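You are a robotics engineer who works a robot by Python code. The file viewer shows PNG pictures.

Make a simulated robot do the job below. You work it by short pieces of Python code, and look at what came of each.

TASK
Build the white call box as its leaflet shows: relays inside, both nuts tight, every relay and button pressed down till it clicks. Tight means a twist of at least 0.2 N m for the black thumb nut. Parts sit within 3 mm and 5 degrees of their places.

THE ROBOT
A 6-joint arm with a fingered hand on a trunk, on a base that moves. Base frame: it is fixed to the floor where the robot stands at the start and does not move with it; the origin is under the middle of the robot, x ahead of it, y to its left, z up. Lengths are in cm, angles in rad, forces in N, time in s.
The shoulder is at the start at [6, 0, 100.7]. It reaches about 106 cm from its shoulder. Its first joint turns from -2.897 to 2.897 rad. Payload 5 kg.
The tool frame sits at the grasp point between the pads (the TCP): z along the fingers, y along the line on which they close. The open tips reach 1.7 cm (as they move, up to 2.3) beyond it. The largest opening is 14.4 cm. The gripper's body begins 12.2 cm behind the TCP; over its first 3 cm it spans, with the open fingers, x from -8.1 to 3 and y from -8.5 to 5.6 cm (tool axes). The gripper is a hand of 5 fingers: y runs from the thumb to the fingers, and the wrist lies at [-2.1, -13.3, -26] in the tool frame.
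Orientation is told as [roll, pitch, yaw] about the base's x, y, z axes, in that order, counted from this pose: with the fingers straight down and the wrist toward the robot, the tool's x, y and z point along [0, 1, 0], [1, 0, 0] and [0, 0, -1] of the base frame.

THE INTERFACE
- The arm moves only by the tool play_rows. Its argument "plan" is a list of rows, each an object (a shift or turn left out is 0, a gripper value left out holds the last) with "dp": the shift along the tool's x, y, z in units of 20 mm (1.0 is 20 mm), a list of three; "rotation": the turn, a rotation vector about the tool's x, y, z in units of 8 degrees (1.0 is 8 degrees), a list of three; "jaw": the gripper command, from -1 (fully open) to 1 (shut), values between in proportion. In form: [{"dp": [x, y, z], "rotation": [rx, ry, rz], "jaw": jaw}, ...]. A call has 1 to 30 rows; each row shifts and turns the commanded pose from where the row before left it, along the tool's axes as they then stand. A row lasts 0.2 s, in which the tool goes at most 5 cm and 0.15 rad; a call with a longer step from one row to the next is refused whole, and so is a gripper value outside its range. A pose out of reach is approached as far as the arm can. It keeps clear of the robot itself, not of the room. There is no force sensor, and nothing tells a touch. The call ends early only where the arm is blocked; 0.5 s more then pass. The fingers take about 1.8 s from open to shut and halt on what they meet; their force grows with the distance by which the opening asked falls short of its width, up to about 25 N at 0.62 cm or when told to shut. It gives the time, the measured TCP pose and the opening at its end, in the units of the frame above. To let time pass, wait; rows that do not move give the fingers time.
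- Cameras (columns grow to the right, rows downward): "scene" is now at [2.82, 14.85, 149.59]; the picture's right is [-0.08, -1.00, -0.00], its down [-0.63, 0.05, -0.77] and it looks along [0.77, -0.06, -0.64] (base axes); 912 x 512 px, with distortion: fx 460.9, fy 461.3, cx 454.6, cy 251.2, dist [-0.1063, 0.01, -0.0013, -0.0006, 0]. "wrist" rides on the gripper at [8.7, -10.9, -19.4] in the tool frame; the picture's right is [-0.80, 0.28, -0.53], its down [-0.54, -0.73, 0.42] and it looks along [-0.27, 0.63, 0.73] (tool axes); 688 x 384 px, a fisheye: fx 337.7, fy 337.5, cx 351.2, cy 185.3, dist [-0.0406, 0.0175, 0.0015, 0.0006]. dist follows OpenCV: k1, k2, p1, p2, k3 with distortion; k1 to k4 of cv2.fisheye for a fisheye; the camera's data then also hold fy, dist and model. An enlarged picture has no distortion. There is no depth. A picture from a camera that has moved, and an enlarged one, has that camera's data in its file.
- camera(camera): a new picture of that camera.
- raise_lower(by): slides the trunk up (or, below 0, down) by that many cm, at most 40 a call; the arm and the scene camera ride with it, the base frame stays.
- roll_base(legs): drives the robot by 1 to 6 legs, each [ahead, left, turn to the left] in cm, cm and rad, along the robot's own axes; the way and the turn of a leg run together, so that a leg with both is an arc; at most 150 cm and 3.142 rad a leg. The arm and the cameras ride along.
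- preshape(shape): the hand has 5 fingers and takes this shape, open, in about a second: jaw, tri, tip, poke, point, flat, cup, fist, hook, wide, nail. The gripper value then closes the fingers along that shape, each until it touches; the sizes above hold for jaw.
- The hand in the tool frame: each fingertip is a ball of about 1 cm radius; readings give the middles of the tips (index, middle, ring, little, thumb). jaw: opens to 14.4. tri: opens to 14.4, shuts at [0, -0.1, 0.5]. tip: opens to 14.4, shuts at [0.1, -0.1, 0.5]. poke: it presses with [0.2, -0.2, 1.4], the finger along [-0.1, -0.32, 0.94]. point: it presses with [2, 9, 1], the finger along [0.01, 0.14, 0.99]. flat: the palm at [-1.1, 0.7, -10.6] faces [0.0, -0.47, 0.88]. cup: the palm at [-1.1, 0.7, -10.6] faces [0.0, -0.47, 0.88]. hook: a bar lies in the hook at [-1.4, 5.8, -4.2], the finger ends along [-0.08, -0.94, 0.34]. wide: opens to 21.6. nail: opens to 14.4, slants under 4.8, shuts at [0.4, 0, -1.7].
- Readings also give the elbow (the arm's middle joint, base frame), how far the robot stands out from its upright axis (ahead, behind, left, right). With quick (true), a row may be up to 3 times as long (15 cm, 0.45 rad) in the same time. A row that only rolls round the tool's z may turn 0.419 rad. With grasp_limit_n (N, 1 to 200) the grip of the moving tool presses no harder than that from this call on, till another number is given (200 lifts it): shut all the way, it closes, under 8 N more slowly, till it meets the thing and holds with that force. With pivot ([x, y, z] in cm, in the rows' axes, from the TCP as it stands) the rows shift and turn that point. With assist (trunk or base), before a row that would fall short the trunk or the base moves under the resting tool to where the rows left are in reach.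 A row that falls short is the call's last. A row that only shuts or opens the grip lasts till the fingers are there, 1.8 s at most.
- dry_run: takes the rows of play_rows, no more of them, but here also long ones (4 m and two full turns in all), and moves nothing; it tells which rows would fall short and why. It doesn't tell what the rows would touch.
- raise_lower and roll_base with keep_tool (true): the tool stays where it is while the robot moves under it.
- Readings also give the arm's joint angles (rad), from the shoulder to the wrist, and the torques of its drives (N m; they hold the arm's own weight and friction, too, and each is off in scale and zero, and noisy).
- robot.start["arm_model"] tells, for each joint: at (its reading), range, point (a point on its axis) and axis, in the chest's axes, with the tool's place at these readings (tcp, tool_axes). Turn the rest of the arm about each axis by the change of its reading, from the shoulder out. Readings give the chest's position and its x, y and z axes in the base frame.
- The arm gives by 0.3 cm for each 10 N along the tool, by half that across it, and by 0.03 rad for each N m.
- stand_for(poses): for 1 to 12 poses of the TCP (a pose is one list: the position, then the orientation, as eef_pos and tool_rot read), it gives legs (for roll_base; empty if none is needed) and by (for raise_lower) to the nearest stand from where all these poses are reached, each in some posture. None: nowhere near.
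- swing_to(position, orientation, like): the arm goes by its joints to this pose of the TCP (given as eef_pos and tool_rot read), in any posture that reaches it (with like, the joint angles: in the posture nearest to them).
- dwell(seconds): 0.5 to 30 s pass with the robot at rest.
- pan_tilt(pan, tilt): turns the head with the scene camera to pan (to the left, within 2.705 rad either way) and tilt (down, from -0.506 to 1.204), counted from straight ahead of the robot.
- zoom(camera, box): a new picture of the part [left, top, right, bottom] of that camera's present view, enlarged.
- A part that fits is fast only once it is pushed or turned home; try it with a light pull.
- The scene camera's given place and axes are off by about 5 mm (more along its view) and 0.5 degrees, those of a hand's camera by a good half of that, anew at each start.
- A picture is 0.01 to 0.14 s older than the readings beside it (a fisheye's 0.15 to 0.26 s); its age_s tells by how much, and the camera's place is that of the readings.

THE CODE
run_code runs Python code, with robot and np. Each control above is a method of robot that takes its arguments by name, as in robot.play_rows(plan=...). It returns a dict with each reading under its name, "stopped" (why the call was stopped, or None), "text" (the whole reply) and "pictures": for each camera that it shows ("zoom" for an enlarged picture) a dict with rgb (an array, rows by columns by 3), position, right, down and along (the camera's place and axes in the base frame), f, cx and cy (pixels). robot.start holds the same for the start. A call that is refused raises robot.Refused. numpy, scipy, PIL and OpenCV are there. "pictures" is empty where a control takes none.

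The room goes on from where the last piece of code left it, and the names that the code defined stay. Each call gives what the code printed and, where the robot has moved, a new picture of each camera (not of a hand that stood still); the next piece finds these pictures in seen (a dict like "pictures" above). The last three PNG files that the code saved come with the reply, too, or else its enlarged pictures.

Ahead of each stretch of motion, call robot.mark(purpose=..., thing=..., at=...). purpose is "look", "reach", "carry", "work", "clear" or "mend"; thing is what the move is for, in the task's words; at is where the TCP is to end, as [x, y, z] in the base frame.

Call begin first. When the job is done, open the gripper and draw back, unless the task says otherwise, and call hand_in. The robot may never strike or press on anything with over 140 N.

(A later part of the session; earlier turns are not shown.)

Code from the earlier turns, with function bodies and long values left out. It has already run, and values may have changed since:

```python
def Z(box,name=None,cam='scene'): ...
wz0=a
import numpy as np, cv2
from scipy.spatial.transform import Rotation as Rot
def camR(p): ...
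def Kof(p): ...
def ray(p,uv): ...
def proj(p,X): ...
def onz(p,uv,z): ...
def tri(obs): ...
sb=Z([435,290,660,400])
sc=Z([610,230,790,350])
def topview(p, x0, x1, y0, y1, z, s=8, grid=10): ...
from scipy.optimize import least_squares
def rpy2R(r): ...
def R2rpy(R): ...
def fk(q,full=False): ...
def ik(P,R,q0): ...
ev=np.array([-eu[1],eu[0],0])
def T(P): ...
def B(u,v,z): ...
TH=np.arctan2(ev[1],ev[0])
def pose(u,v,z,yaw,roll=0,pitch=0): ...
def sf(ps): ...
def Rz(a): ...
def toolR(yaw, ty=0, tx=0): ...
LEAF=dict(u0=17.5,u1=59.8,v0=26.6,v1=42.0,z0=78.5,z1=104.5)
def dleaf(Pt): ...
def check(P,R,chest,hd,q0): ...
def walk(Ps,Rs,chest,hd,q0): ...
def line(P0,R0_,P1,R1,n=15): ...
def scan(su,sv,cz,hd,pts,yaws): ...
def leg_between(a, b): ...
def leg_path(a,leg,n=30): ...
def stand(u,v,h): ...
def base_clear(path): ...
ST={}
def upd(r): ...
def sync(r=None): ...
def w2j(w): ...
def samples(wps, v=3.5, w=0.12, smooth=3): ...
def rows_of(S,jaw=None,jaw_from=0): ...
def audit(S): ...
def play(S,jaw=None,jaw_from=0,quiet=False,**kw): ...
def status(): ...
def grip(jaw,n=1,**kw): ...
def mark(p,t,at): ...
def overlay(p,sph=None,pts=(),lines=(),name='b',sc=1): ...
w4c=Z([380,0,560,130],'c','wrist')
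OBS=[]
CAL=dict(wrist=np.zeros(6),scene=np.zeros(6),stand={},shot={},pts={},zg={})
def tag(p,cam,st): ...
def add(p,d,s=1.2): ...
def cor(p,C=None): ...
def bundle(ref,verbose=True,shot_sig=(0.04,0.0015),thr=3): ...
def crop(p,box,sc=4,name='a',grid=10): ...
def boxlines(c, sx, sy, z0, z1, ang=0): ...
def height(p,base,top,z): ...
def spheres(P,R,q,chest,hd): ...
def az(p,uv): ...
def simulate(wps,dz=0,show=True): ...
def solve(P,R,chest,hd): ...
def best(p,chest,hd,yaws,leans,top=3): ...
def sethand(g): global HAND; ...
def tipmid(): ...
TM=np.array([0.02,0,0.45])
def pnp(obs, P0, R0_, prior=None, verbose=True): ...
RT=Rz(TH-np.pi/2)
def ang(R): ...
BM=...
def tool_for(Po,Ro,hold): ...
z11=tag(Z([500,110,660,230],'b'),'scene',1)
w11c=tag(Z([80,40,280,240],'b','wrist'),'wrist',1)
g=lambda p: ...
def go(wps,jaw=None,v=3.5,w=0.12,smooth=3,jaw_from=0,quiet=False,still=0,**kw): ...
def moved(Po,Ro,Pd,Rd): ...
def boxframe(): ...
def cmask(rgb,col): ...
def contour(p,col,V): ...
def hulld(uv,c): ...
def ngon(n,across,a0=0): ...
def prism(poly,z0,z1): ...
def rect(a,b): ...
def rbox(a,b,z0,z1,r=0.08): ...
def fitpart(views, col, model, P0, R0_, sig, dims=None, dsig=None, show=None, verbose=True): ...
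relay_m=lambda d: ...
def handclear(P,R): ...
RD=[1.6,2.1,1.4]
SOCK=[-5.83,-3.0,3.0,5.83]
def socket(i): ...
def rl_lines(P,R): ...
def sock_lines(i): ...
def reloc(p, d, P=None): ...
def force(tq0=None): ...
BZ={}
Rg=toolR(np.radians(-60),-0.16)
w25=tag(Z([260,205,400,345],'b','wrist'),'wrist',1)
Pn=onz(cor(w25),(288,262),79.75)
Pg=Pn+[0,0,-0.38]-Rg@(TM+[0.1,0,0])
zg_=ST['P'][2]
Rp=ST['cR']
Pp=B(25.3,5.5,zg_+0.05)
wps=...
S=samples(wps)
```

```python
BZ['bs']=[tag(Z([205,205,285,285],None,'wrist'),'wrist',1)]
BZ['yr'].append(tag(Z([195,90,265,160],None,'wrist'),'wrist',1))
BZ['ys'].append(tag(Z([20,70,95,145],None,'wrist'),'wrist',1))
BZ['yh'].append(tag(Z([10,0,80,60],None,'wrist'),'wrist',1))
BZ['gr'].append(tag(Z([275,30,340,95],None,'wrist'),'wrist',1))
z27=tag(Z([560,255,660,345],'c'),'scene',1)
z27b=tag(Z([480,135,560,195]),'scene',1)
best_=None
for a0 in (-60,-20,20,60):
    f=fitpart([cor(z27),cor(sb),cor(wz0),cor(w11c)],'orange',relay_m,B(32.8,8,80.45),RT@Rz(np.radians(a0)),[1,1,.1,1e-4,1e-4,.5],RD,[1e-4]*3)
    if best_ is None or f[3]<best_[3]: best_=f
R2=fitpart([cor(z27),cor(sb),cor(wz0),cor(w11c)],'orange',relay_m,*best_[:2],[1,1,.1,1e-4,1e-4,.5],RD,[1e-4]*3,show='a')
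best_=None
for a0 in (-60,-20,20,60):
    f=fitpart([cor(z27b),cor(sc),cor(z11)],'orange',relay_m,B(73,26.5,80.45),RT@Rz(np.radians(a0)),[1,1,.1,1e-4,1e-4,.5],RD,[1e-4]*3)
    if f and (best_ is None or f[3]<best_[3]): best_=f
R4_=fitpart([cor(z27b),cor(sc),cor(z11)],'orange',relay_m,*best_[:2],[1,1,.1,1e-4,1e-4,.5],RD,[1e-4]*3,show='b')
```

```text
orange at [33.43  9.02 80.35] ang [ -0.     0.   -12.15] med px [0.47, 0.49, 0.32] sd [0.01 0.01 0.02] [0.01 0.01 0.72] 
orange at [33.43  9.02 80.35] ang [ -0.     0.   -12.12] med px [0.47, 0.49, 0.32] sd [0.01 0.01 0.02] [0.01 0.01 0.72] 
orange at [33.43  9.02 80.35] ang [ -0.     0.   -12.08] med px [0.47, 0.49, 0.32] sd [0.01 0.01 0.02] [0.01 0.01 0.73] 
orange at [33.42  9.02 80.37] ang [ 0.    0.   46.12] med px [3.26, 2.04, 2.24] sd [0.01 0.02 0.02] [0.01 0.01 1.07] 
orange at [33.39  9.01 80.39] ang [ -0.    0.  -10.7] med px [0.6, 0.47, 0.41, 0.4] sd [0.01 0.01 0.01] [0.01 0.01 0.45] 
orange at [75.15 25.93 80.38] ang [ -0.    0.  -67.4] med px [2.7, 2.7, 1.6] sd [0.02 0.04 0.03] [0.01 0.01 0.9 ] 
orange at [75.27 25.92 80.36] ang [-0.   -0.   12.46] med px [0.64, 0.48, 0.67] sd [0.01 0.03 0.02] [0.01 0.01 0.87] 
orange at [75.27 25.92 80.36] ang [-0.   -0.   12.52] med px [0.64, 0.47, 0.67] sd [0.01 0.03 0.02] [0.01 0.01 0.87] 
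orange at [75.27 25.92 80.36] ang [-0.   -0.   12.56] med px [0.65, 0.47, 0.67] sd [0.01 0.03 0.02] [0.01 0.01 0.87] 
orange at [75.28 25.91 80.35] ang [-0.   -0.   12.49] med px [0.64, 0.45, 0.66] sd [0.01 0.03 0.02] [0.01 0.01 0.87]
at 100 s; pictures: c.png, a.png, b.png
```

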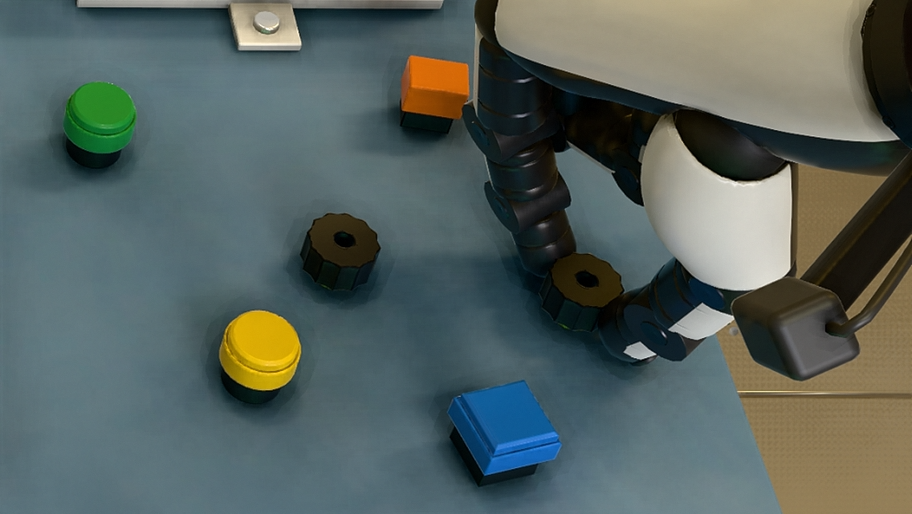

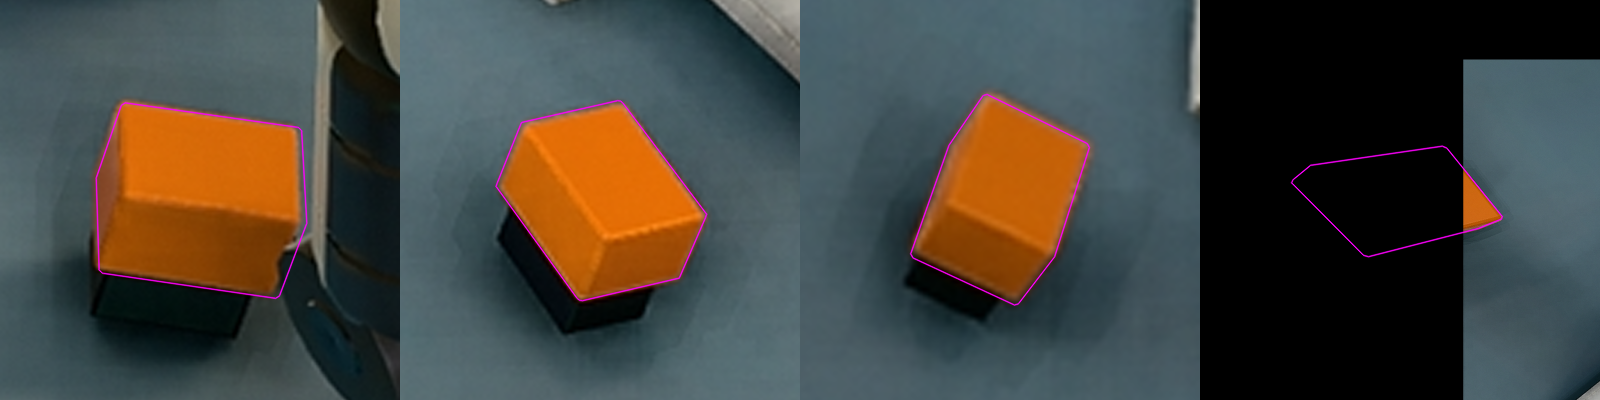

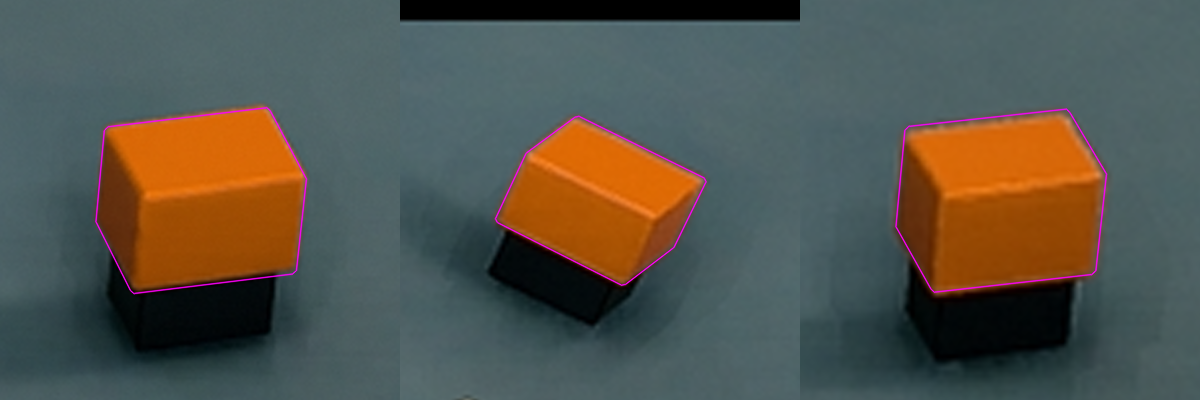

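```python
for su,sv,cz in [(34,-34,100.7),(34,-34,93),(38,-36,93)]:
    print('stand',su,sv,cz)
    scan(su,sv,cz,TH-0.25,[(49.3,14,81.3),(55.3,14,81.3),(58.2,14,81.3),(33.4,9,80.2),(75.3,26,80.2),(8.4,48.4,80.2)],[-11,0,15])
x,y,h=ST['r']['robot x, y, heading'];a=np.array([x,y,h]);m=stand(-35,-15,-1.05);m2=stand(-8,-38,-0.55);b=stand(35,-34,-0.25)
legs=[leg_between(a,m),leg_between(m,m2),leg_between(m2,b)];print(legs)
Ph=Rz(-h)@(ST['P']+[0,0,14]-[x,y,0])
for s_,l in zip((a,m,m2),legs):
    pth=leg_path(s_,l);hp=T(np.array([Rz(p[2])@Ph+[p[0],p[1],0] for p in pth]))
    print(base_clear(pth),'hand v max',hp[:,1].max().round(1),'end',hp[-1],'leaf',dleaf(hp).min().round(1))
```

```text
stand 34 -34 100.7
(49.3, 14, 81.3) [2.5 1.1 0.2 -1.4] [2.5 1.1 0.4 -1.7] [2.4 1.0 0.6 -1.9]
(55.3, 14, 81.3) [2.4 1.1 0.3 -1.6] [2.4 1.0 0.5 -1.8] [2.3 0.9 0.7 -2.0]
(58.2, 14, 81.3) [2.4 1.1 0.3 -1.6] [2.3 1.0 0.5 -1.8] [2.2 0.8 0.7 -2.0]
(33.4, 9, 80.2) [2.7 -1.4 0.2 1.5] [2.7 0.1 0.0 -0.1] [2.7 1.3 0.3 -1.7]
(75.3, 26, 80.2) [1.7 0.7 0.5 -1.4] [1.6 0.6 0.7 -1.6] [1.5 0.5 1.0 -1.9]
(8.4, 48.4, 80.2) [1.1 -0.8 0.8 0.8] [1.2 -0.6 0.6 0.5] [1.2 -0.2 0.5 -0.0]
stand 34 -34 93
(49.3, 14, 81.3) [2.4 0.4 0.4 -0.7] [2.4 0.6 0.5 -1.2] [2.3 0.6 0.7 -1.6]
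(55.3, 14, 81.3) [2.3 0.5 0.5 -1.1] [2.3 0.6 0.6 -1.4] [2.2 0.6 0.8 -1.8]
(58.2, 14, 81.3) [2.3 0.6 0.5 -1.2] [2.2 0.6 0.7 -1.5] [2.1 0.6 0.9 -1.8]
(33.4, 9, 80.2) [2.6 -0.6 0.4 0.6] [2.6 -0.1 0.4 -0.1] [2.6 0.5 0.5 -1.0]
(75.3, 26, 80.2) [1.6 0.5 0.7 -1.2] [1.6 0.5 0.8 -1.5] [1.4 0.4 1.1 -1.8]
(8.4, 48.4, 80.2) [1.0 -0.7 0.9 0.6] [1.1 -0.6 0.8 0.4] [1.1 -0.2 0.7 -0.1]
stand 38 -36 93
(49.3, 14, 81.3) [2.4 0.1 0.3 -0.4] [2.4 0.5 0.4 -1.0] [2.3 0.6 0.7 -1.5]
(55.3, 14, 81.3) [2.3 0.4 0.4 -0.8] [2.3 0.6 0.5 -1.3] [2.2 0.6 0.8 -1.7]
(58.2, 14, 81.3) [2.3 0.5 0.4 -0.9] [2.3 0.6 0.6 -1.4] [2.2 0.6 0.8 -1.7]
(33.4, 9, 80.2) [2.6 -0.8 0.5 0.9] [2.6 -0.4 0.4 0.3] [2.6 0.4 0.4 -0.7]
(75.3, 26, 80.2) [1.7 0.4 0.6 -1.1] [1.6 0.5 0.8 -1.4] [1.5 0.5 1.0 -1.7]
(8.4, 48.4, 80.2) [0.8 -0.8 1.1 0.6] [0.9 -0.6 0.9 0.4] [0.9 -0.3 0.8 -0.1]
[[-13.851677713916057, -36.76944628694958, 0.5170055128624855], [3.379452929309955, -35.68078634377894, 0.49999999999999994], [20.506043896352235, -38.191004608155765, 0.30000000000000004]]
{'FL': 4.3, 'BL': 12.3, 'FR': 95.4, 'left': 12.0, 'left2': 25.8, 'wall': 3.4} hand v max 5.6 end [22.85 -2.94 93.89] leaf 26.9
{'FL': 6.0, 'BL': 45.8, 'FR': 78.1, 'left': 15.6, 'left2': 51.0, 'wall': 42.1} hand v max 0.3 end [36.98  0.31 93.89] leaf 31.5
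{'FL': 7.3, 'BL': 59.9, 'FR': 37.4, 'left': 49.7, 'left2': 85.4, 'wall': 61.1} hand v max 15.9 end [66.65 15.9  93.89] leaf 19.1
at 100 s; pictures: none, as the robot has not moved
```

```python
scan(31,-38.5,92,TH-0.25,[(49.3,14,81.3),(58.2,14,81.3),(33.4,9,80.2),(75.3,26,80.2),(8.4,48.4,80.2)],[-11,0,15])
b=stand(31,-38.5,-0.25);m2=stand(-8,-39,-0.55)
legs=[leg_between(a,m),leg_between(m,m2),leg_between(m2,b)]
mark('clear','thumb nut',ST['P']+[0,0,15])
grip(w2j(4.0))
go([(ST['cP']+[0,0,4],None,2.0),(ST['cP']+[0,0,16],None)])
mark('reach','relay',B(63,11.5,96))
r=robot.roll_base(legs=legs);sync(r);print(r['stopped'])
x,y,h=r['robot x, y, heading'];print(T([x,y,0]),h-TH,T(ST['P']))
```

```text
(49.3, 14, 81.3) [2.3 0.4 0.4 -0.8] [2.2 0.6 0.6 -1.2] [2.1 0.6 0.8 -1.6]
(58.2, 14, 81.3) [2.1 0.5 0.5 -1.1] [2.1 0.6 0.7 -1.4] [2.0 0.6 0.9 -1.8]
(33.4, 9, 80.2) [2.5 -0.4 0.4 0.4] [2.5 0.1 0.4 -0.4] [2.5 0.6 0.5 -1.2]
(75.3, 26, 80.2) [1.4 0.4 0.8 -1.1] [1.3 0.4 0.9 -1.4] [1.1 0.3 1.2 -1.7]
(8.4, 48.4, 80.2) [0.8 -0.7 1.0 0.5] [0.9 -0.5 0.9 0.2] [0.9 -0.2 0.8 -0.2]
grip gap 4.3 tips [0.0, 3.13, 0.49] [0.03, -3.18, 0.35] None
t 103.7 T [24.93  5.53 95.88] err [-0.11  0.36 -0.01] rot [3. 0. 0.] gap 4.3 q [ 0.55  0.04  0.    1.97  0.46  0.93 -1.79] tq [0.26, -17.92, -0.24, -14.47, 1.63, 0.22, 0.01]
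None
[ 30.6  -38.75   0.  ] -0.24500551286248556 [62.45 10.97 95.88]
at 110 s; pictures: scene, wrist
```

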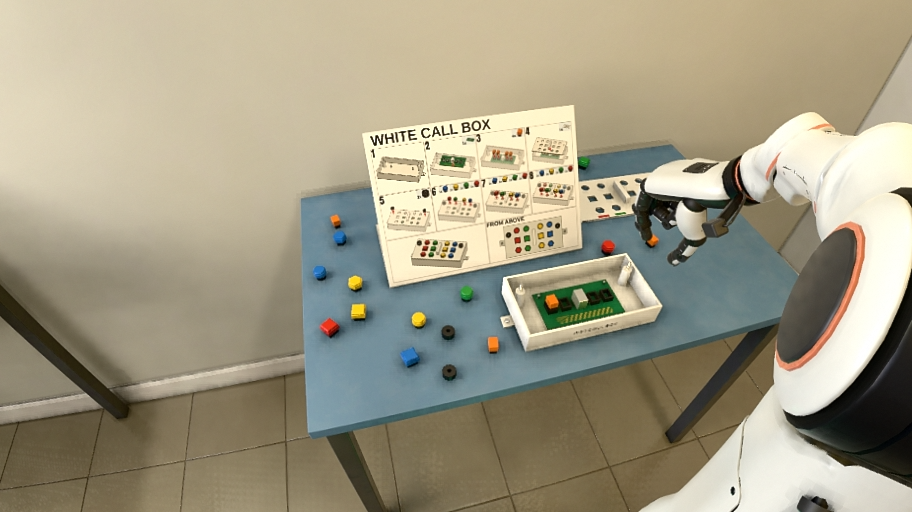

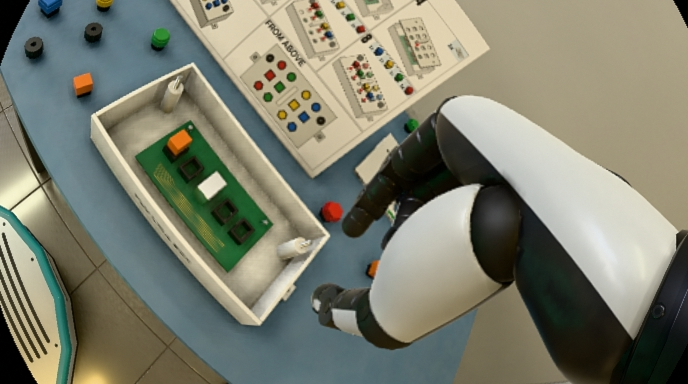

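```python
S28=tag(seen['scene'],'scene',2)
z28=tag(Z([492,248,672,355],'a'),'scene',2)
w28=tag(Z([125,70,335,280],'b','wrist'),'wrist',2)
z28b=tag(Z([570,150,680,255],'c'),'scene',2)
```

```text
at 110 s; pictures: a.png, b.png, c.png
```

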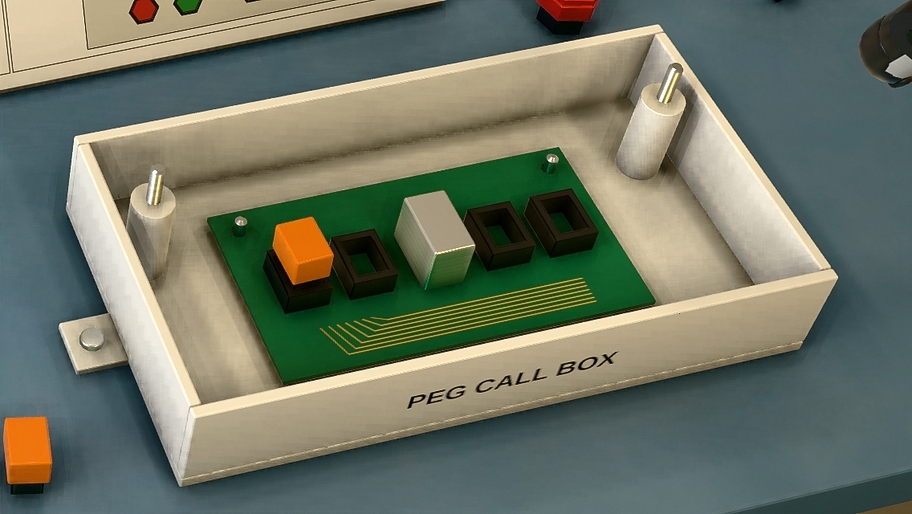

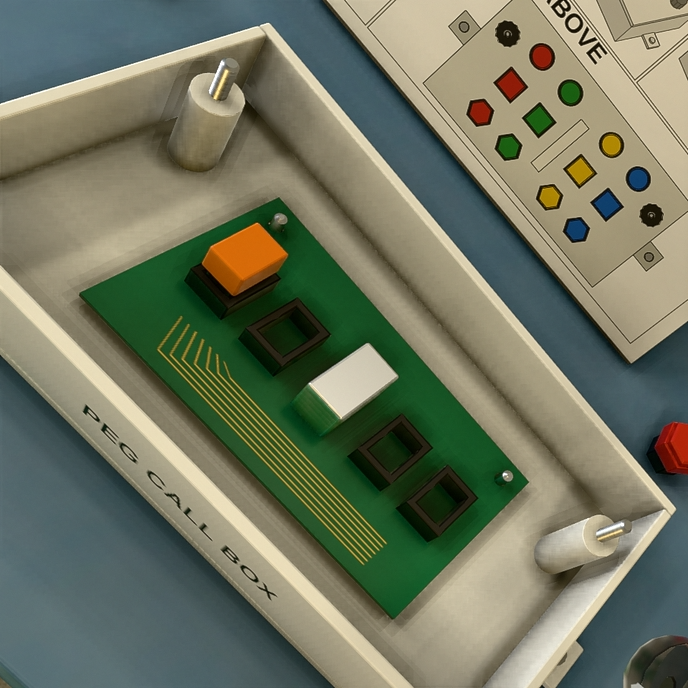

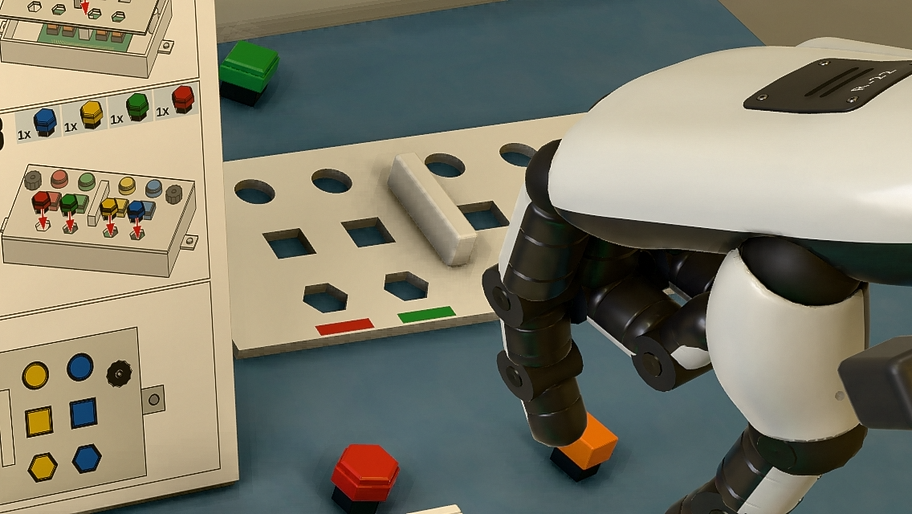

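```python
OBS[:]=[o for o in OBS if not((o[0]=='boxFLt' and o[1] is sc) or (o[0]=='boxBLt' and o[1] is w4c))]
add(z28,dict(pegL=(241,219),pegR=(553,157),studL=(157,168),studR=(676,66),boxBLt=(75,136),boxBRt=(659,25),boxFLt=(189,407),boxFRt=(838,277),screwL=(92,336),bdBL_5=(207,217),bdBR_5=(558,148),bdFR_5=(656,301),canA_5=(404,197),canD_5=(444,190),canC_5=(476,247),canB_5=(435,255)),1.2)
add(w28,dict(pegL=(280,218),pegR=(508,476),studL=(230,63),studR=(629,525),boxBLt=(267,23),boxBRt=(677,511),bdBL_5=(279,197),bdBR_5=(530,482),bdFL_5=(82,294),bdFR_5=(394,616),canA_5=(368,342),canD_5=(399,377),canC_5=(340,421),canB_5=(308,385)),1.3)
add(z28b,dict(rh=(366,461)))
import time;t0=time.time()
CAL['stand']={}
C,D=bundle(2);print(time.time()-t0)
ob=[(cor(o[1]),BM[o[0][:-2]],o[2]) for o in OBS if o[0].endswith('_5')]
PB,RB=pnp(ob,B(52,14,79),RT,prior=[5,5,5,.0005,.0005,.1]);print('board',T(PB),ang(RB),'socket',T(socket(0)))
R4_=fitpart([cor(z27b),cor(sc),cor(z11)],'orange',relay_m,*R4_[:2],[1,1,.1,1e-4,1e-4,.5],RD,[1e-4]*3)
f=fitpart([cor(z28),cor(w28)],'orange',relay_m,socket(0)+[0,0,1.9],RB,[.3,.3,.3,.02,.02,.1],RD,[1e-4]*3,show='a');print(f[0][2]-socket(0)[2])
```

```text
rms 0.6406256744482627
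wrist [-0.05 -0.1   0.57] [-3.77  1.32  3.65] +- [0.11 0.04 0.13] [1.32 1.3  1.17]
scene [-0.08 -0.26 -0.23] [ 0.3  -6.03 -5.67] +- [0.13 0.14 0.13] [1.24 1.42 1.22]
stands {0: array([-0.01,  0.31, -1.73]), 1: array([-0.02,  0.27, -0.08])}
zg {'board': (np.float64(78.3), np.float64(0.18)), 'btn': (np.float64(80.39), np.float64(0.17)), 'can': (np.float64(80.76), np.float64(0.18)), 'nut': (np.float64(79.8), np.float64(0.19)), 'pad': (np.float64(78.79), np.float64(0.17)), 'peg': (np.float64(79.86), np.float64(0.17)), 'rim': (np.float64(82.64), np.float64(0.17)), 'sock': (np.float64(79.45), np.float64(0.18)), 'stud': (np.float64(84.64), np.float64(0.17))}
  outlier bdFL wrist [441. 346.] [-0.48  5.41]
  outlier boxFLt scene [189. 407.] [2.09 8.79]
46.08437728881836
pnp rms 1.32 sd [0.01 0.01 0.01] [0.03 0.03 0.06]
board [52.   14.23 79.06] [0.01 0.   0.17] socket [46.17 14.21 80.22]
orange at [75.03 25.98 80.37] ang [-0.   -0.   12.49] med px [0.64, 0.41, 0.7] sd [0.01 0.03 0.02] [0.01 0.01 0.87] 
orange at [46.1  14.23 82.15] ang [-0.52 -0.21  2.55] med px [0.38, 0.35] sd [0.02 0.01 0.02] [0.75 0.94 0.61] 
1.9354820710816512
at 110 s; pictures: a.png
```

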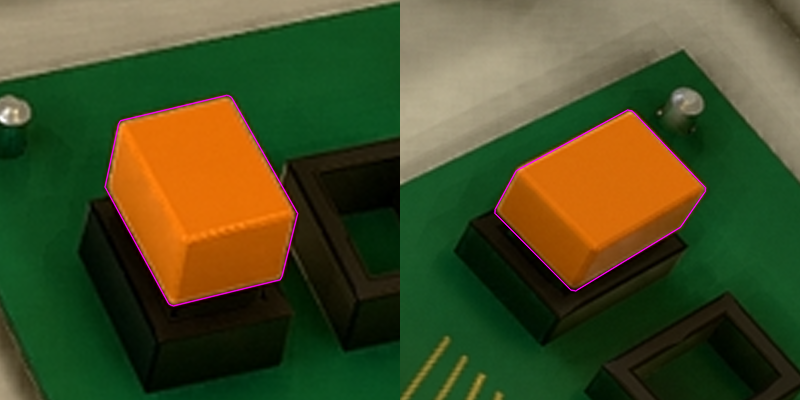

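```python
LEAF.update(u0=17.0,u1=59.9,v0=27.5,v1=43.1);STAND=2
def yawof(R): 
    x=RT.T@R[:,0];return np.arctan2(x[1],x[0])
TM=np.array([0.05,-0.05,0.5])
Rg=toolR(yawof(R4_[1]));Pg=R4_[0]+[0,0,-0.6]-Rg@TM
sethand(3.6)
S=samples([(Pg+[0,0,3.2+8.5],Rg)]);print(audit(S))
mark('reach','relay',Pg)
play(S,jaw=w2j(3.6))
r=robot.raise_lower(by=-8.5);upd(r);ST['cP']=ST['cP']+[0,0,-8.5];status()
def wz(X,half=55,name=None):
    uv=proj(cor(wcam()),X);return tag(Z([uv[0]-half,uv[1]-half,uv[0]+half,uv[1]+half],name,'wrist'),'wrist',STAND)
def wcam():
    return tag(robot.camera(camera='wrist')['pictures']['wrist'],'wrist',STAND)
def scam():
    return tag(robot.camera(camera='scene')['pictures']['scene'],'scene',STAND)
def boxat(p,X,hw,hh):
    uv=proj(cor(p),X);H,W=p['rgb'].shape[:2]
    x=float(np.clip(uv[0],hw,W-hw));y=float(np.clip(uv[1],hh,H-hh));return [x-hw,y-hh,x+hw,y+hh]
def wz(X,half=55,name=None): return tag(Z(boxat(wcam(),X,half,half),name,'wrist'),'wrist',STAND)
def sz(X,hw=75,name=None): return tag(Z(boxat(scam(),X,hw,hw*512/912),name),'scene',STAND)
w29=wz(R4_[0],55,'b');z29=sz(R4_[0],75,'c')
f=fitpart([cor(w29)],'orange',relay_m,*R4_[:2],[1,1,1e-3,1e-4,1e-4,.5],RD,[1e-4]*3)
f=fitpart([cor(w29),cor(z29)],'orange',relay_m,*R4_[:2],[1,1,.3,1e-4,1e-4,.5],RD,[1e-4]*3,show='a')
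```

```text
{'e': np.float64(0.0), 'm': np.float64(0.62), 'q5': np.float64(0.94), 'dq': np.float64(0.16), 'leaf': (np.float64(12.9), 'hand15'), 'wall': (np.float64(30.7), 'hand7'), 'q': array([ 0.55,  0.71,  0.  ,  1.13,  0.31,  1.21, -1.61]), 'n': 8}
t 112.8 T [75.05 26.11 91.97] err [ 0.06  0.04 -0.  ] rot [ 2.  0. -6.] gap 3.8 q [ 0.55  0.7   0.    1.13  0.31  1.2  -1.6 ] tq [-0.06, -31.67, -0.35, -14.75, 1.88, 0.29, -0.02]
t 114.4 T [74.98 26.11 83.46] err [ 0.03  0.1  -0.01] rot [ 2.  0. -6.] gap 3.8 q [ 0.55  0.7   0.    1.13  0.31  1.2  -1.6 ] tq [0.04, -31.52, -0.15, -14.35, 2.0, 0.12, -0.1]
orange at [75.21 26.02 80.37] ang [-0.   -0.   13.51] med px [0.3] sd [0. 0. 0.] [0.01 0.01 0.35] 
orange at [75.26 26.14 80.13] ang [-0.   -0.   13.61] med px [0.32, 0.25] sd [0.01 0.   0.02] [0.01 0.01 0.32]
at 114 s; pictures: scene, wrist, b.png, c.png, a.png
```

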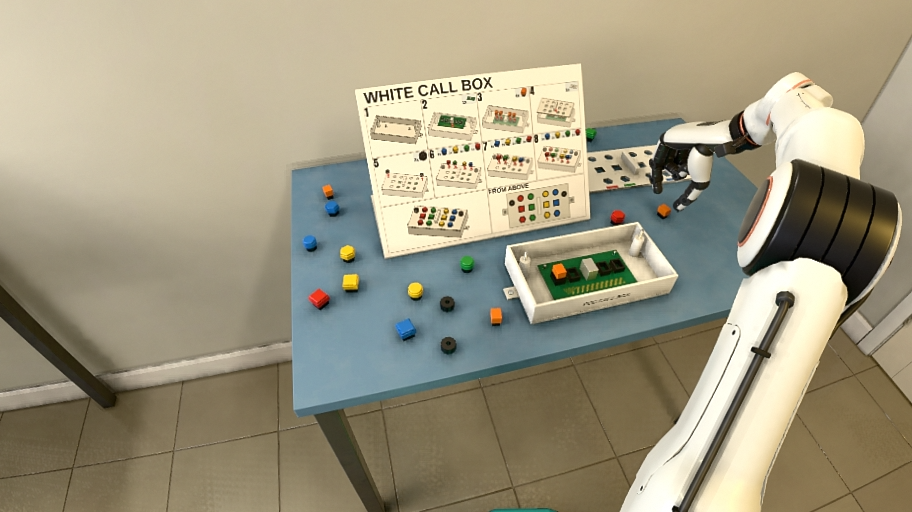

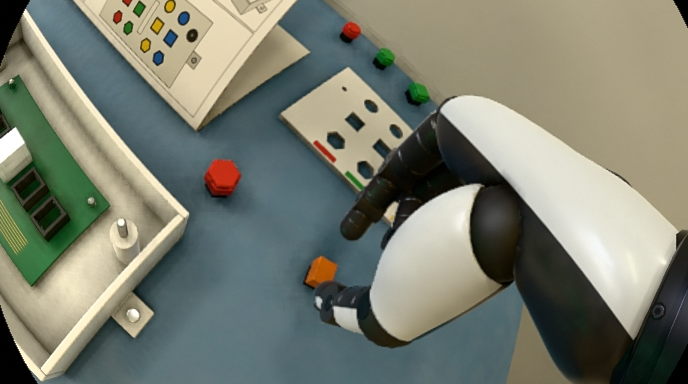

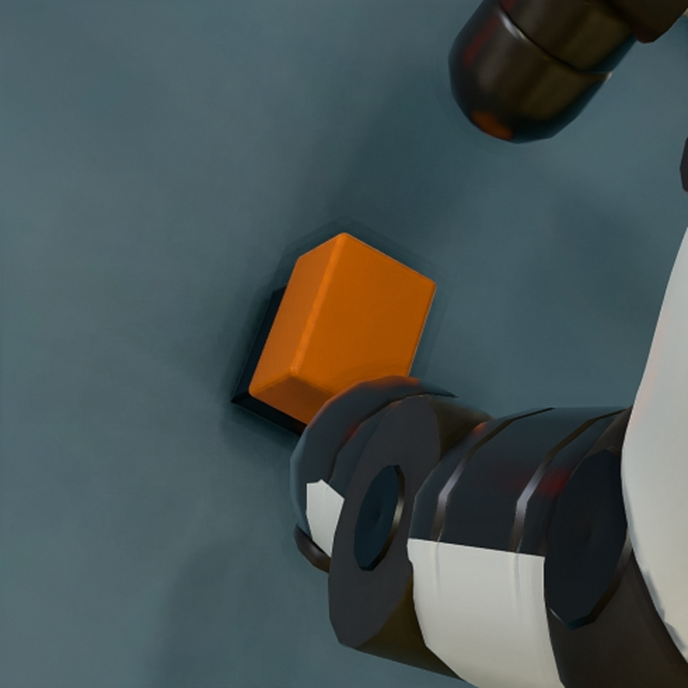

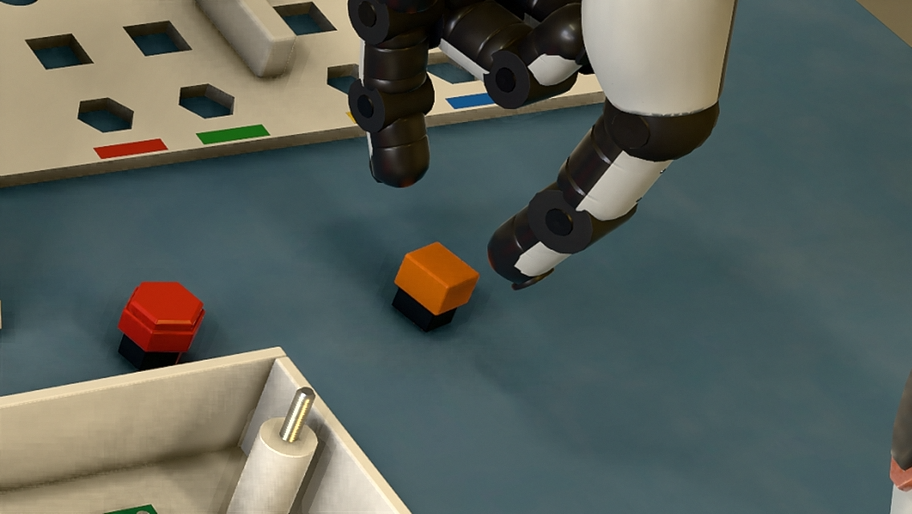

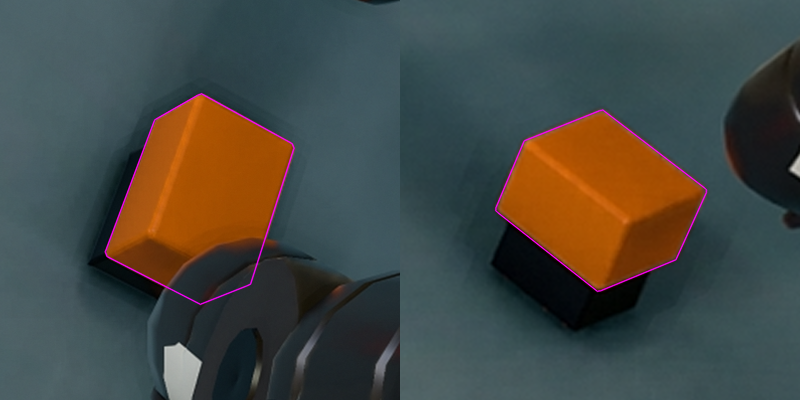

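```python
BZ['rh']=[tag(Z([185,140,260,215],None,'wrist'),'wrist',2),z29]
src7=r'''
_cm=cmask
def cmask(rgb,col):
    if col!='board': return _cm(rgb,col)
    im=cv2.GaussianBlur(rgb,(0,0),0.7);h,s,v=[x.astype(float) for x in cv2.split(cv2.cvtColor(im,cv2.COLOR_RGB2HSV))]
    return ((h>=45)&(h<=85)&(s>120)&(v>14)).astype(np.uint8)
def shifted(c,x):
    R=camR(c);o=dict(c);o['position']=c['position']+R@x[:3];R=R@Rot.from_rotvec(x[3:]).as_matrix();o.update(right=R[:,0],down=R[:,1],along=R[:,2]);return o
def reloc_sil(p,col,V,show=None):
    c=cor(p);pt=contour(c,col,V);x=np.zeros(6);sg=np.r_[[.08]*3,[.004]*3] if p['cam']=='wrist' else np.r_[[.1]*3,[.002]*3]
    def res(x,f):
        d=hulld(proj(shifted(c,x),V),pt)/f
        d=np.where(d<0,-np.sqrt(np.log1p(d*d)),np.sqrt(2*(np.sqrt(1+d*d)-1)))*f
        return np.r_[d*np.sqrt(30/len(pt)),x/sg]
    for f in (8,3,1.0): x=least_squares(res,x,args=(f,),x_scale=sg).x
    o=shifted(c,x);d=hulld(proj(o,V),pt)
    print('reloc',p['cam'],x[:3],x[3:]*1000,'inl',int((abs(d)<1.5).sum()),'/',len(d))
    return x
def boardV(): return PB+prism(rect(16.04,8.4),-0.19,0)@RB.T
def pick(Ptop,Rg,depth,thing,force=12,lift=None):
    sync();Pg=Ptop+[0,0,-depth]-Rg@TM
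    mark('reach',thing,Pg)
    go([(Pg+[0,0,1.8],Rg,1.3),(Pg,Rg,1.0)],quiet=True)
    grip(1.0,n=2,grasp_limit_n=force);status()
    return ST['R'].T@(Ptop-ST['P'])
'''
open('lib7.py','w').write(src7);exec(src7)
Rg=toolR(np.radians(13.5));Ptop=B(75.23,26.07,80.32)
h0=pick(Ptop,Rg,0.62,'relay');hold=(h0,ST['R'].T@(RT@Rz(np.radians(13.5))))
Pt,Rt=tool_for(socket(3)+[0,0,2.45+1.0],RB,hold)
wps=[(ST['cP']+[0,0,5],ST['cR'],2.0),(B(70,22,89.5),Rt),(B(60,15.3,89),Rt),(Pt+[0,0,2],Rt,2.2),(Pt,Rt,1.3)]
S=samples(wps);print(audit(S))
mark('carry','relay',Pt-[0,0,1.6])
r=play(S+[S[-1]]*2)
def look_relay(i,dz,show='a'):
    wb=wz(PB+RB@[SOCK[i]*0.5,0,0],115);wr=wz(socket(i)+[0,0,dz-1],55,'b');sb_=sz(PB,80,'c')
    xw=reloc_sil(wb,'board',boardV());xs=reloc_sil(sb_,'board',boardV())
    cw,cs=shifted(cor(wr),xw),shifted(cor(sb_),xs)
    Pe,Re=ST['P']+ST['R']@hold[0],ST['R']@hold[1];print('expected',T(Pe),ang(Re))
    f=fitpart([cw,cs],'orange',relay_m,Pe,Re,[.5,.5,.2,.015,.015,.1],RD,[1e-4]*3,show=show)
    print('stem bottom - socket',T(f[0]+f[1]@[0,0,-2.45])-T(socket(i)))
    overlay(cw,lines=sock_lines(i),name='b');overlay(cs,lines=sock_lines(i)+sock_lines(1),name='c')
    return f
f=look_relay(3,3.45)
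```

```text
grip gap 1.57 tips [0.09, 1.55, 0.57] [0.02, -1.99, 0.39] None
t 117.8 T [75.21 26.14 80.32] err [-0.02  0.06  0.12] rot [ 2.  3. -3.] gap 1.57 q [ 0.55  0.74  0.    1.15  0.34  1.17 -1.65] tq [0.2, -32.3, -0.21, -14.55, 1.91, 0.38, -0.05]
{'e': np.float64(0.0), 'm': np.float64(0.53), 'q5': np.float64(0.74), 'dq': np.float64(0.14), 'leaf': (np.float64(10.6), 'hand13'), 'wall': (np.float64(30.6), 'hand7'), 'q': array([ 0.44,  0.07,  0.  ,  2.03,  0.51,  0.74, -1.36]), 'n': 14}
t 121.1 T [57.79 14.28 83.72] err [-0.04  0.02  0.05] rot [0. 2. 7.] gap 1.59 q [ 0.44  0.07  0.    2.03  0.51  0.74 -1.37] tq [-0.05, -18.59, -0.27, -14.33, 1.27, -0.15, -0.04]
reloc wrist [-0.04 -0.03 -0.23] [ 1.06 -5.06  1.83] inl 155 / 156
reloc scene [-0.04  0.07 -0.08] [-1.36 -0.14  1.05] inl 95 / 168
expected [57.79 14.21 83.72] [-0.11  0.06  0.55]
orange at [57.58 14.32 83.53] ang [-0.49  0.73  2.02] med px [0.64, 1.83] sd [0.03 0.01 0.03] [0.55 0.65 0.4 ] 
stem bottom - socket [-0.28  0.06  0.87]
at 121 s; pictures: scene, wrist, a.png, b.png, c.png
```

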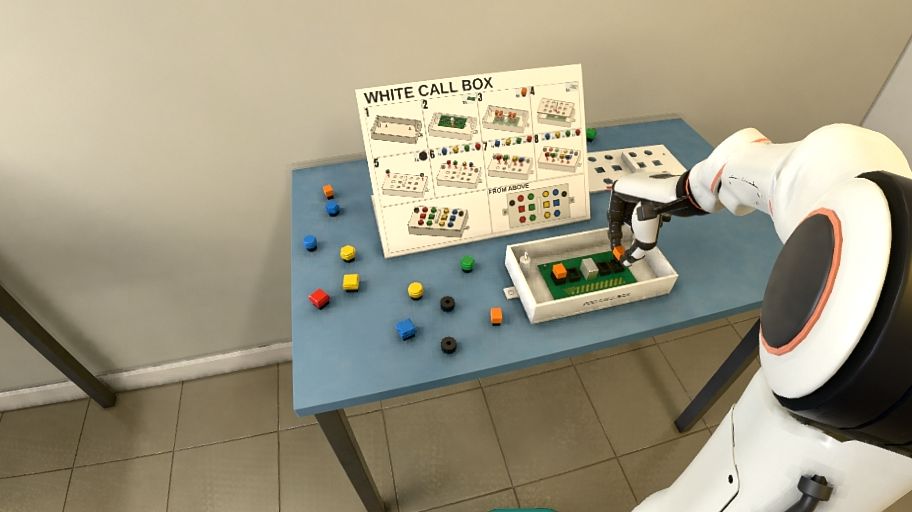

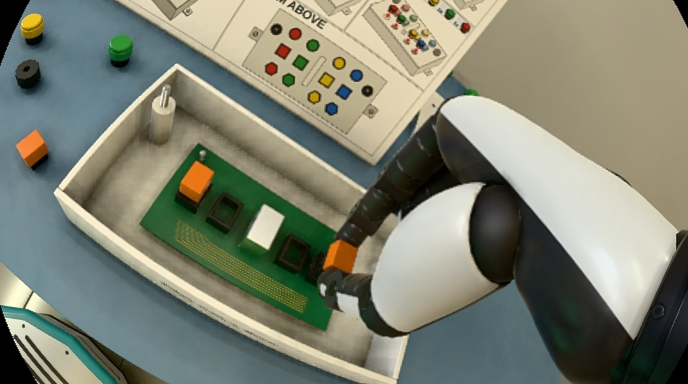

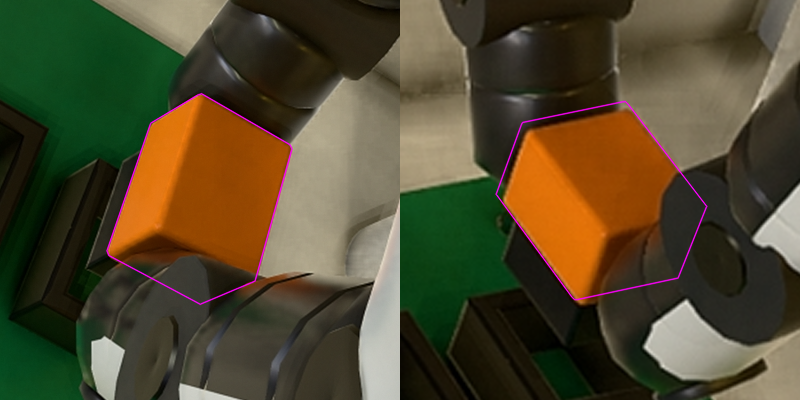

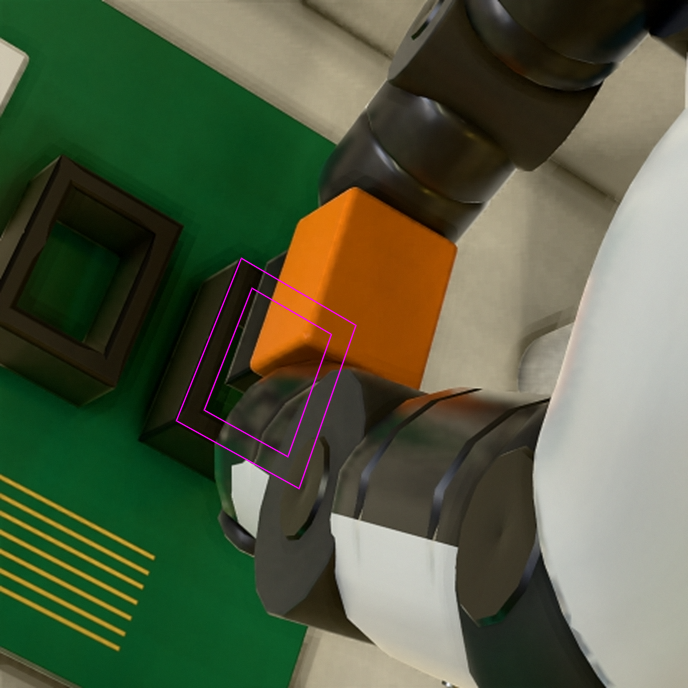

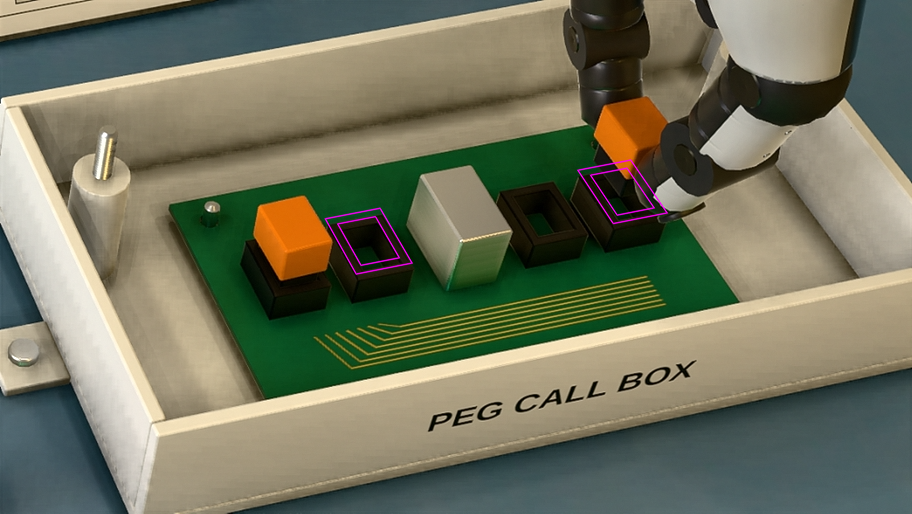

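```python
w30=wz(socket(3)+[0,0,0.6],40);z30=sz(socket(3)+[0,0,1],40)
crop(w30,(120,180,420,480),3,'a',20)
uv=proj(cor(z30),socket(3)+[0,0,1]).astype(int);crop(z30,(uv[0]-130,uv[1]-90,uv[0]+70,uv[1]+80),5,'b',10)
```

```text
at 121 s; pictures: a.png, b.png
```

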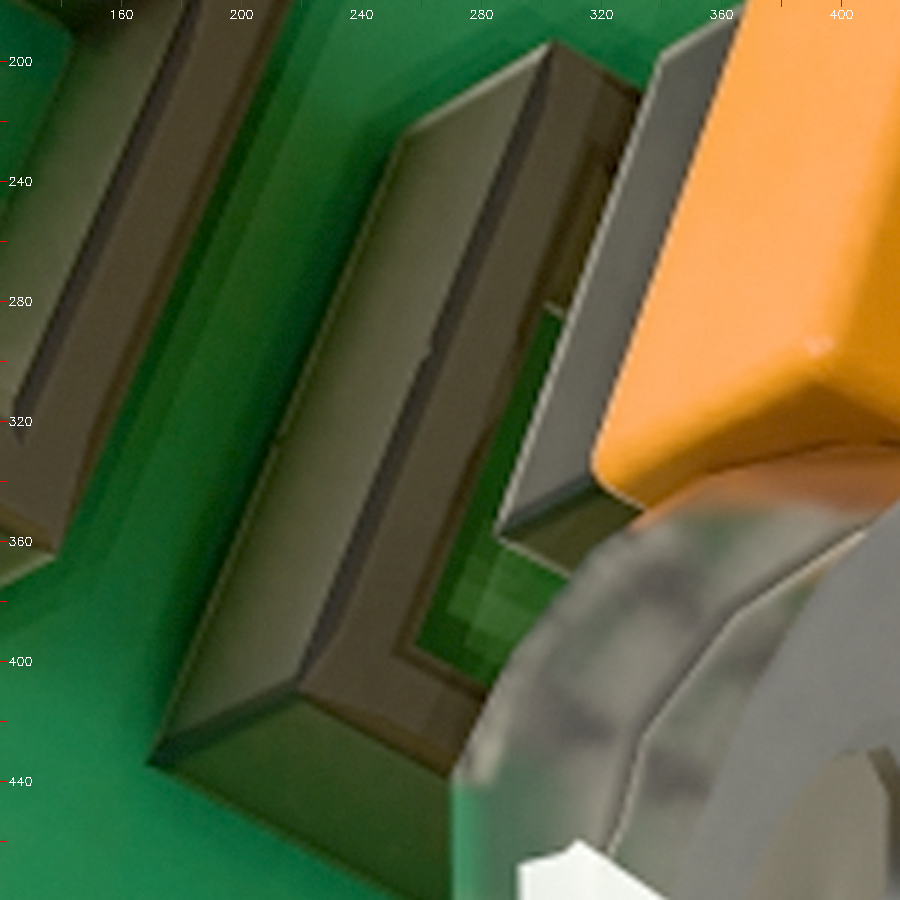

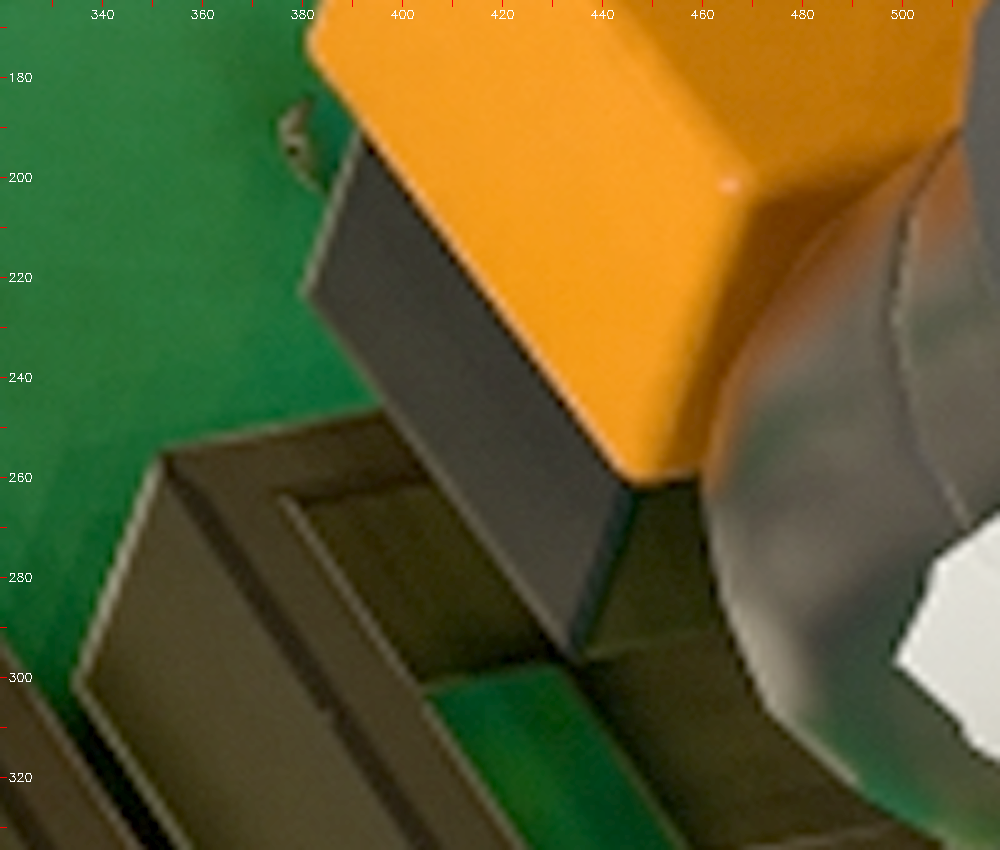

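```python
def sk(i,x,y,z): return tuple(socket(i)+RB@[x*0.945,y*1.2,z*1.16])
cw=reloc(w30,[(sk(3,-1,1,0),(303.5,192.5)),(sk(3,-1,-1,0),(218,410)),(sk(3,-1,-1,-1),(168,434)),(sk(3,-1,1,-1),(253,223))])
cs=reloc(z30,[(sk(3,-1,1,0),(351,255)),(sk(3,-1,1,-1),(333.5,301))])
X1,e1=tri([(cw,(340,196)),(cs,(379.5,222.5))]);X2,e2=tri([(cw,(284,358)),(cs,(434,297))])
print(T(X1)-T(socket(3)),e1,T(X2)-T(socket(3)),e2)
f=fitpart([cw,cs],'orange',relay_m,*f[:2],[.5,.5,.3,.02,.02,.1],RD,[1e-4]*3,show='a')
print('stem bottom - socket',T(f[0]+f[1]@[0,0,-2.45])-T(socket(3)))
print('inner corners',T(onz(cw,(317,228),socket(3)[2]))-T(socket(3)),T(onz(cw,(257,395),socket(3)[2]-.04))-T(socket(3)),T(onz(cw,(251,398),socket(3)[2]))-T(socket(3)))
```

```text
reloc [-0.07 -0.01 -0.03] [ 0.07 -4.29  2.  ] res 1.6
reloc [-0.  0.  0.] [-0.26 -0.6  -0.  ] res 0.9
[-1.05  0.68  1.31] [0.01, 0.01] [-0.98 -1.01  1.3 ] [0.0, 0.0]
orange at [57.39 14.13 83.88] ang [-0.88 -2.68  1.55] med px [0.92, 0.55] sd [0.02 0.01 0.02] [0.47 0.63 0.34] 
stem bottom - socket [-0.33 -0.15  1.22]
inner corners [-0.69  0.92  0.  ] [-0.62 -0.87 -0.04] [-0.68 -0.94  0.  ]
at 121 s; pictures: a.png
```

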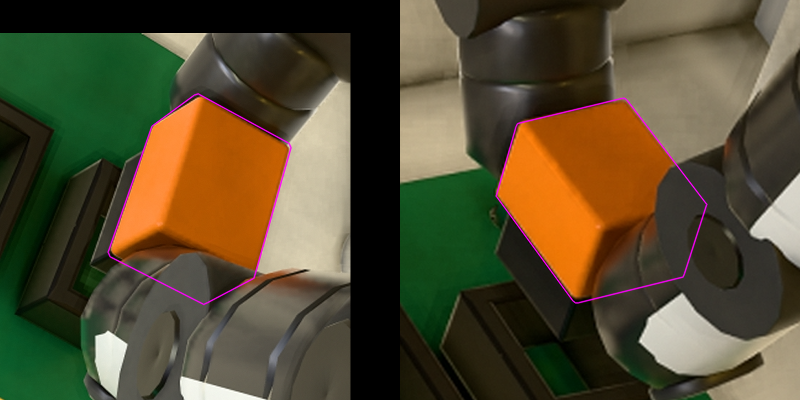

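```python
Rr=RB@Rz(np.radians(1.9));Pr=socket(3)+RT@[-0.39,-0.14,1.28]
def incam(c,P,R): Rc=camR(c);return Rc.T@(P-c['position']),Rc.T@R
def fromcam(c,h): Rc=camR(c);return c['position']+Rc@h[0],Rc@h[1]
hc=incam(cw,Pr+Rr@[0,0,2.45],Rr);print('relay in cam',hc[0],np.linalg.norm(hc[0]))
Pt,Rt=moved(Pr,Rr,socket(3),RB)
mark('carry','relay',Pt-[0,0,0.5])
go([(Pt+[0,0,0.8],Rt,0.5),(Pt+[0,0,0.3],Rt,0.4)],still=2)
def look_relay(i,hc,show='a'):
    wb=wz(PB+RB@[SOCK[i]*0.5,0,0],115);wr=wz(socket(i)+[0,0,1.2],48)
    cw=shifted(cor(wr),reloc_sil(wb,'board',boardV()))
    Pe,Re=fromcam(cw,hc);print('expected stem bottom - socket',T(Pe+Re@[0,0,-2.45])-T(socket(i)),ang(Re))
    f=fitpart([cw],'orange',relay_m,Pe,Re,[.5,.5,.01,.01,.01,.1],RD,[1e-4]*3,show=show)
    print('stem bottom - socket',T(f[0]+f[1]@[0,0,-2.45])-T(socket(i)))
    k=np.r_[rect(1.2,1.69),rect(1.2,1.69)[:1]]
    overlay(cw,lines=sock_lines(i)[:1]+[[f[0]+f[1]@np.r_[x,-2.45] for x in k]],name='b',sc=1.3)
    return f,cw
f,cw=look_relay(3,hc)
z31=sz(socket(3)+[0,0,1],40,'c')
```

```text
relay in cam [-0.31  4.8  22.21] 22.724968916809726
t 122.6 T [58.25 14.42 82.66] err [-0.01 -0.04 -0.03] rot [-1. -4.  5.] gap 1.59 q [ 0.44  0.09  0.    2.04  0.54  0.69 -1.35] tq [-0.02, -19.38, -0.36, -13.78, 1.27, -0.35, -0.04]
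reloc wrist [-0.03  0.   -0.06] [-0.74 -1.58  2.76] inl 156 / 157
expected stem bottom - socket [-0.01 -0.01  0.43] [ 0.36 -0.43  0.23]
orange at [57.75 14.18 83.09] ang [ 0.24 -1.62 -0.91] med px [0.65] sd [0.01 0.01 0.01] [0.41 0.5  0.37] 
stem bottom - socket [-0.01 -0.05  0.43]
at 123 s; pictures: scene, wrist, a.png, b.png, c.png
```

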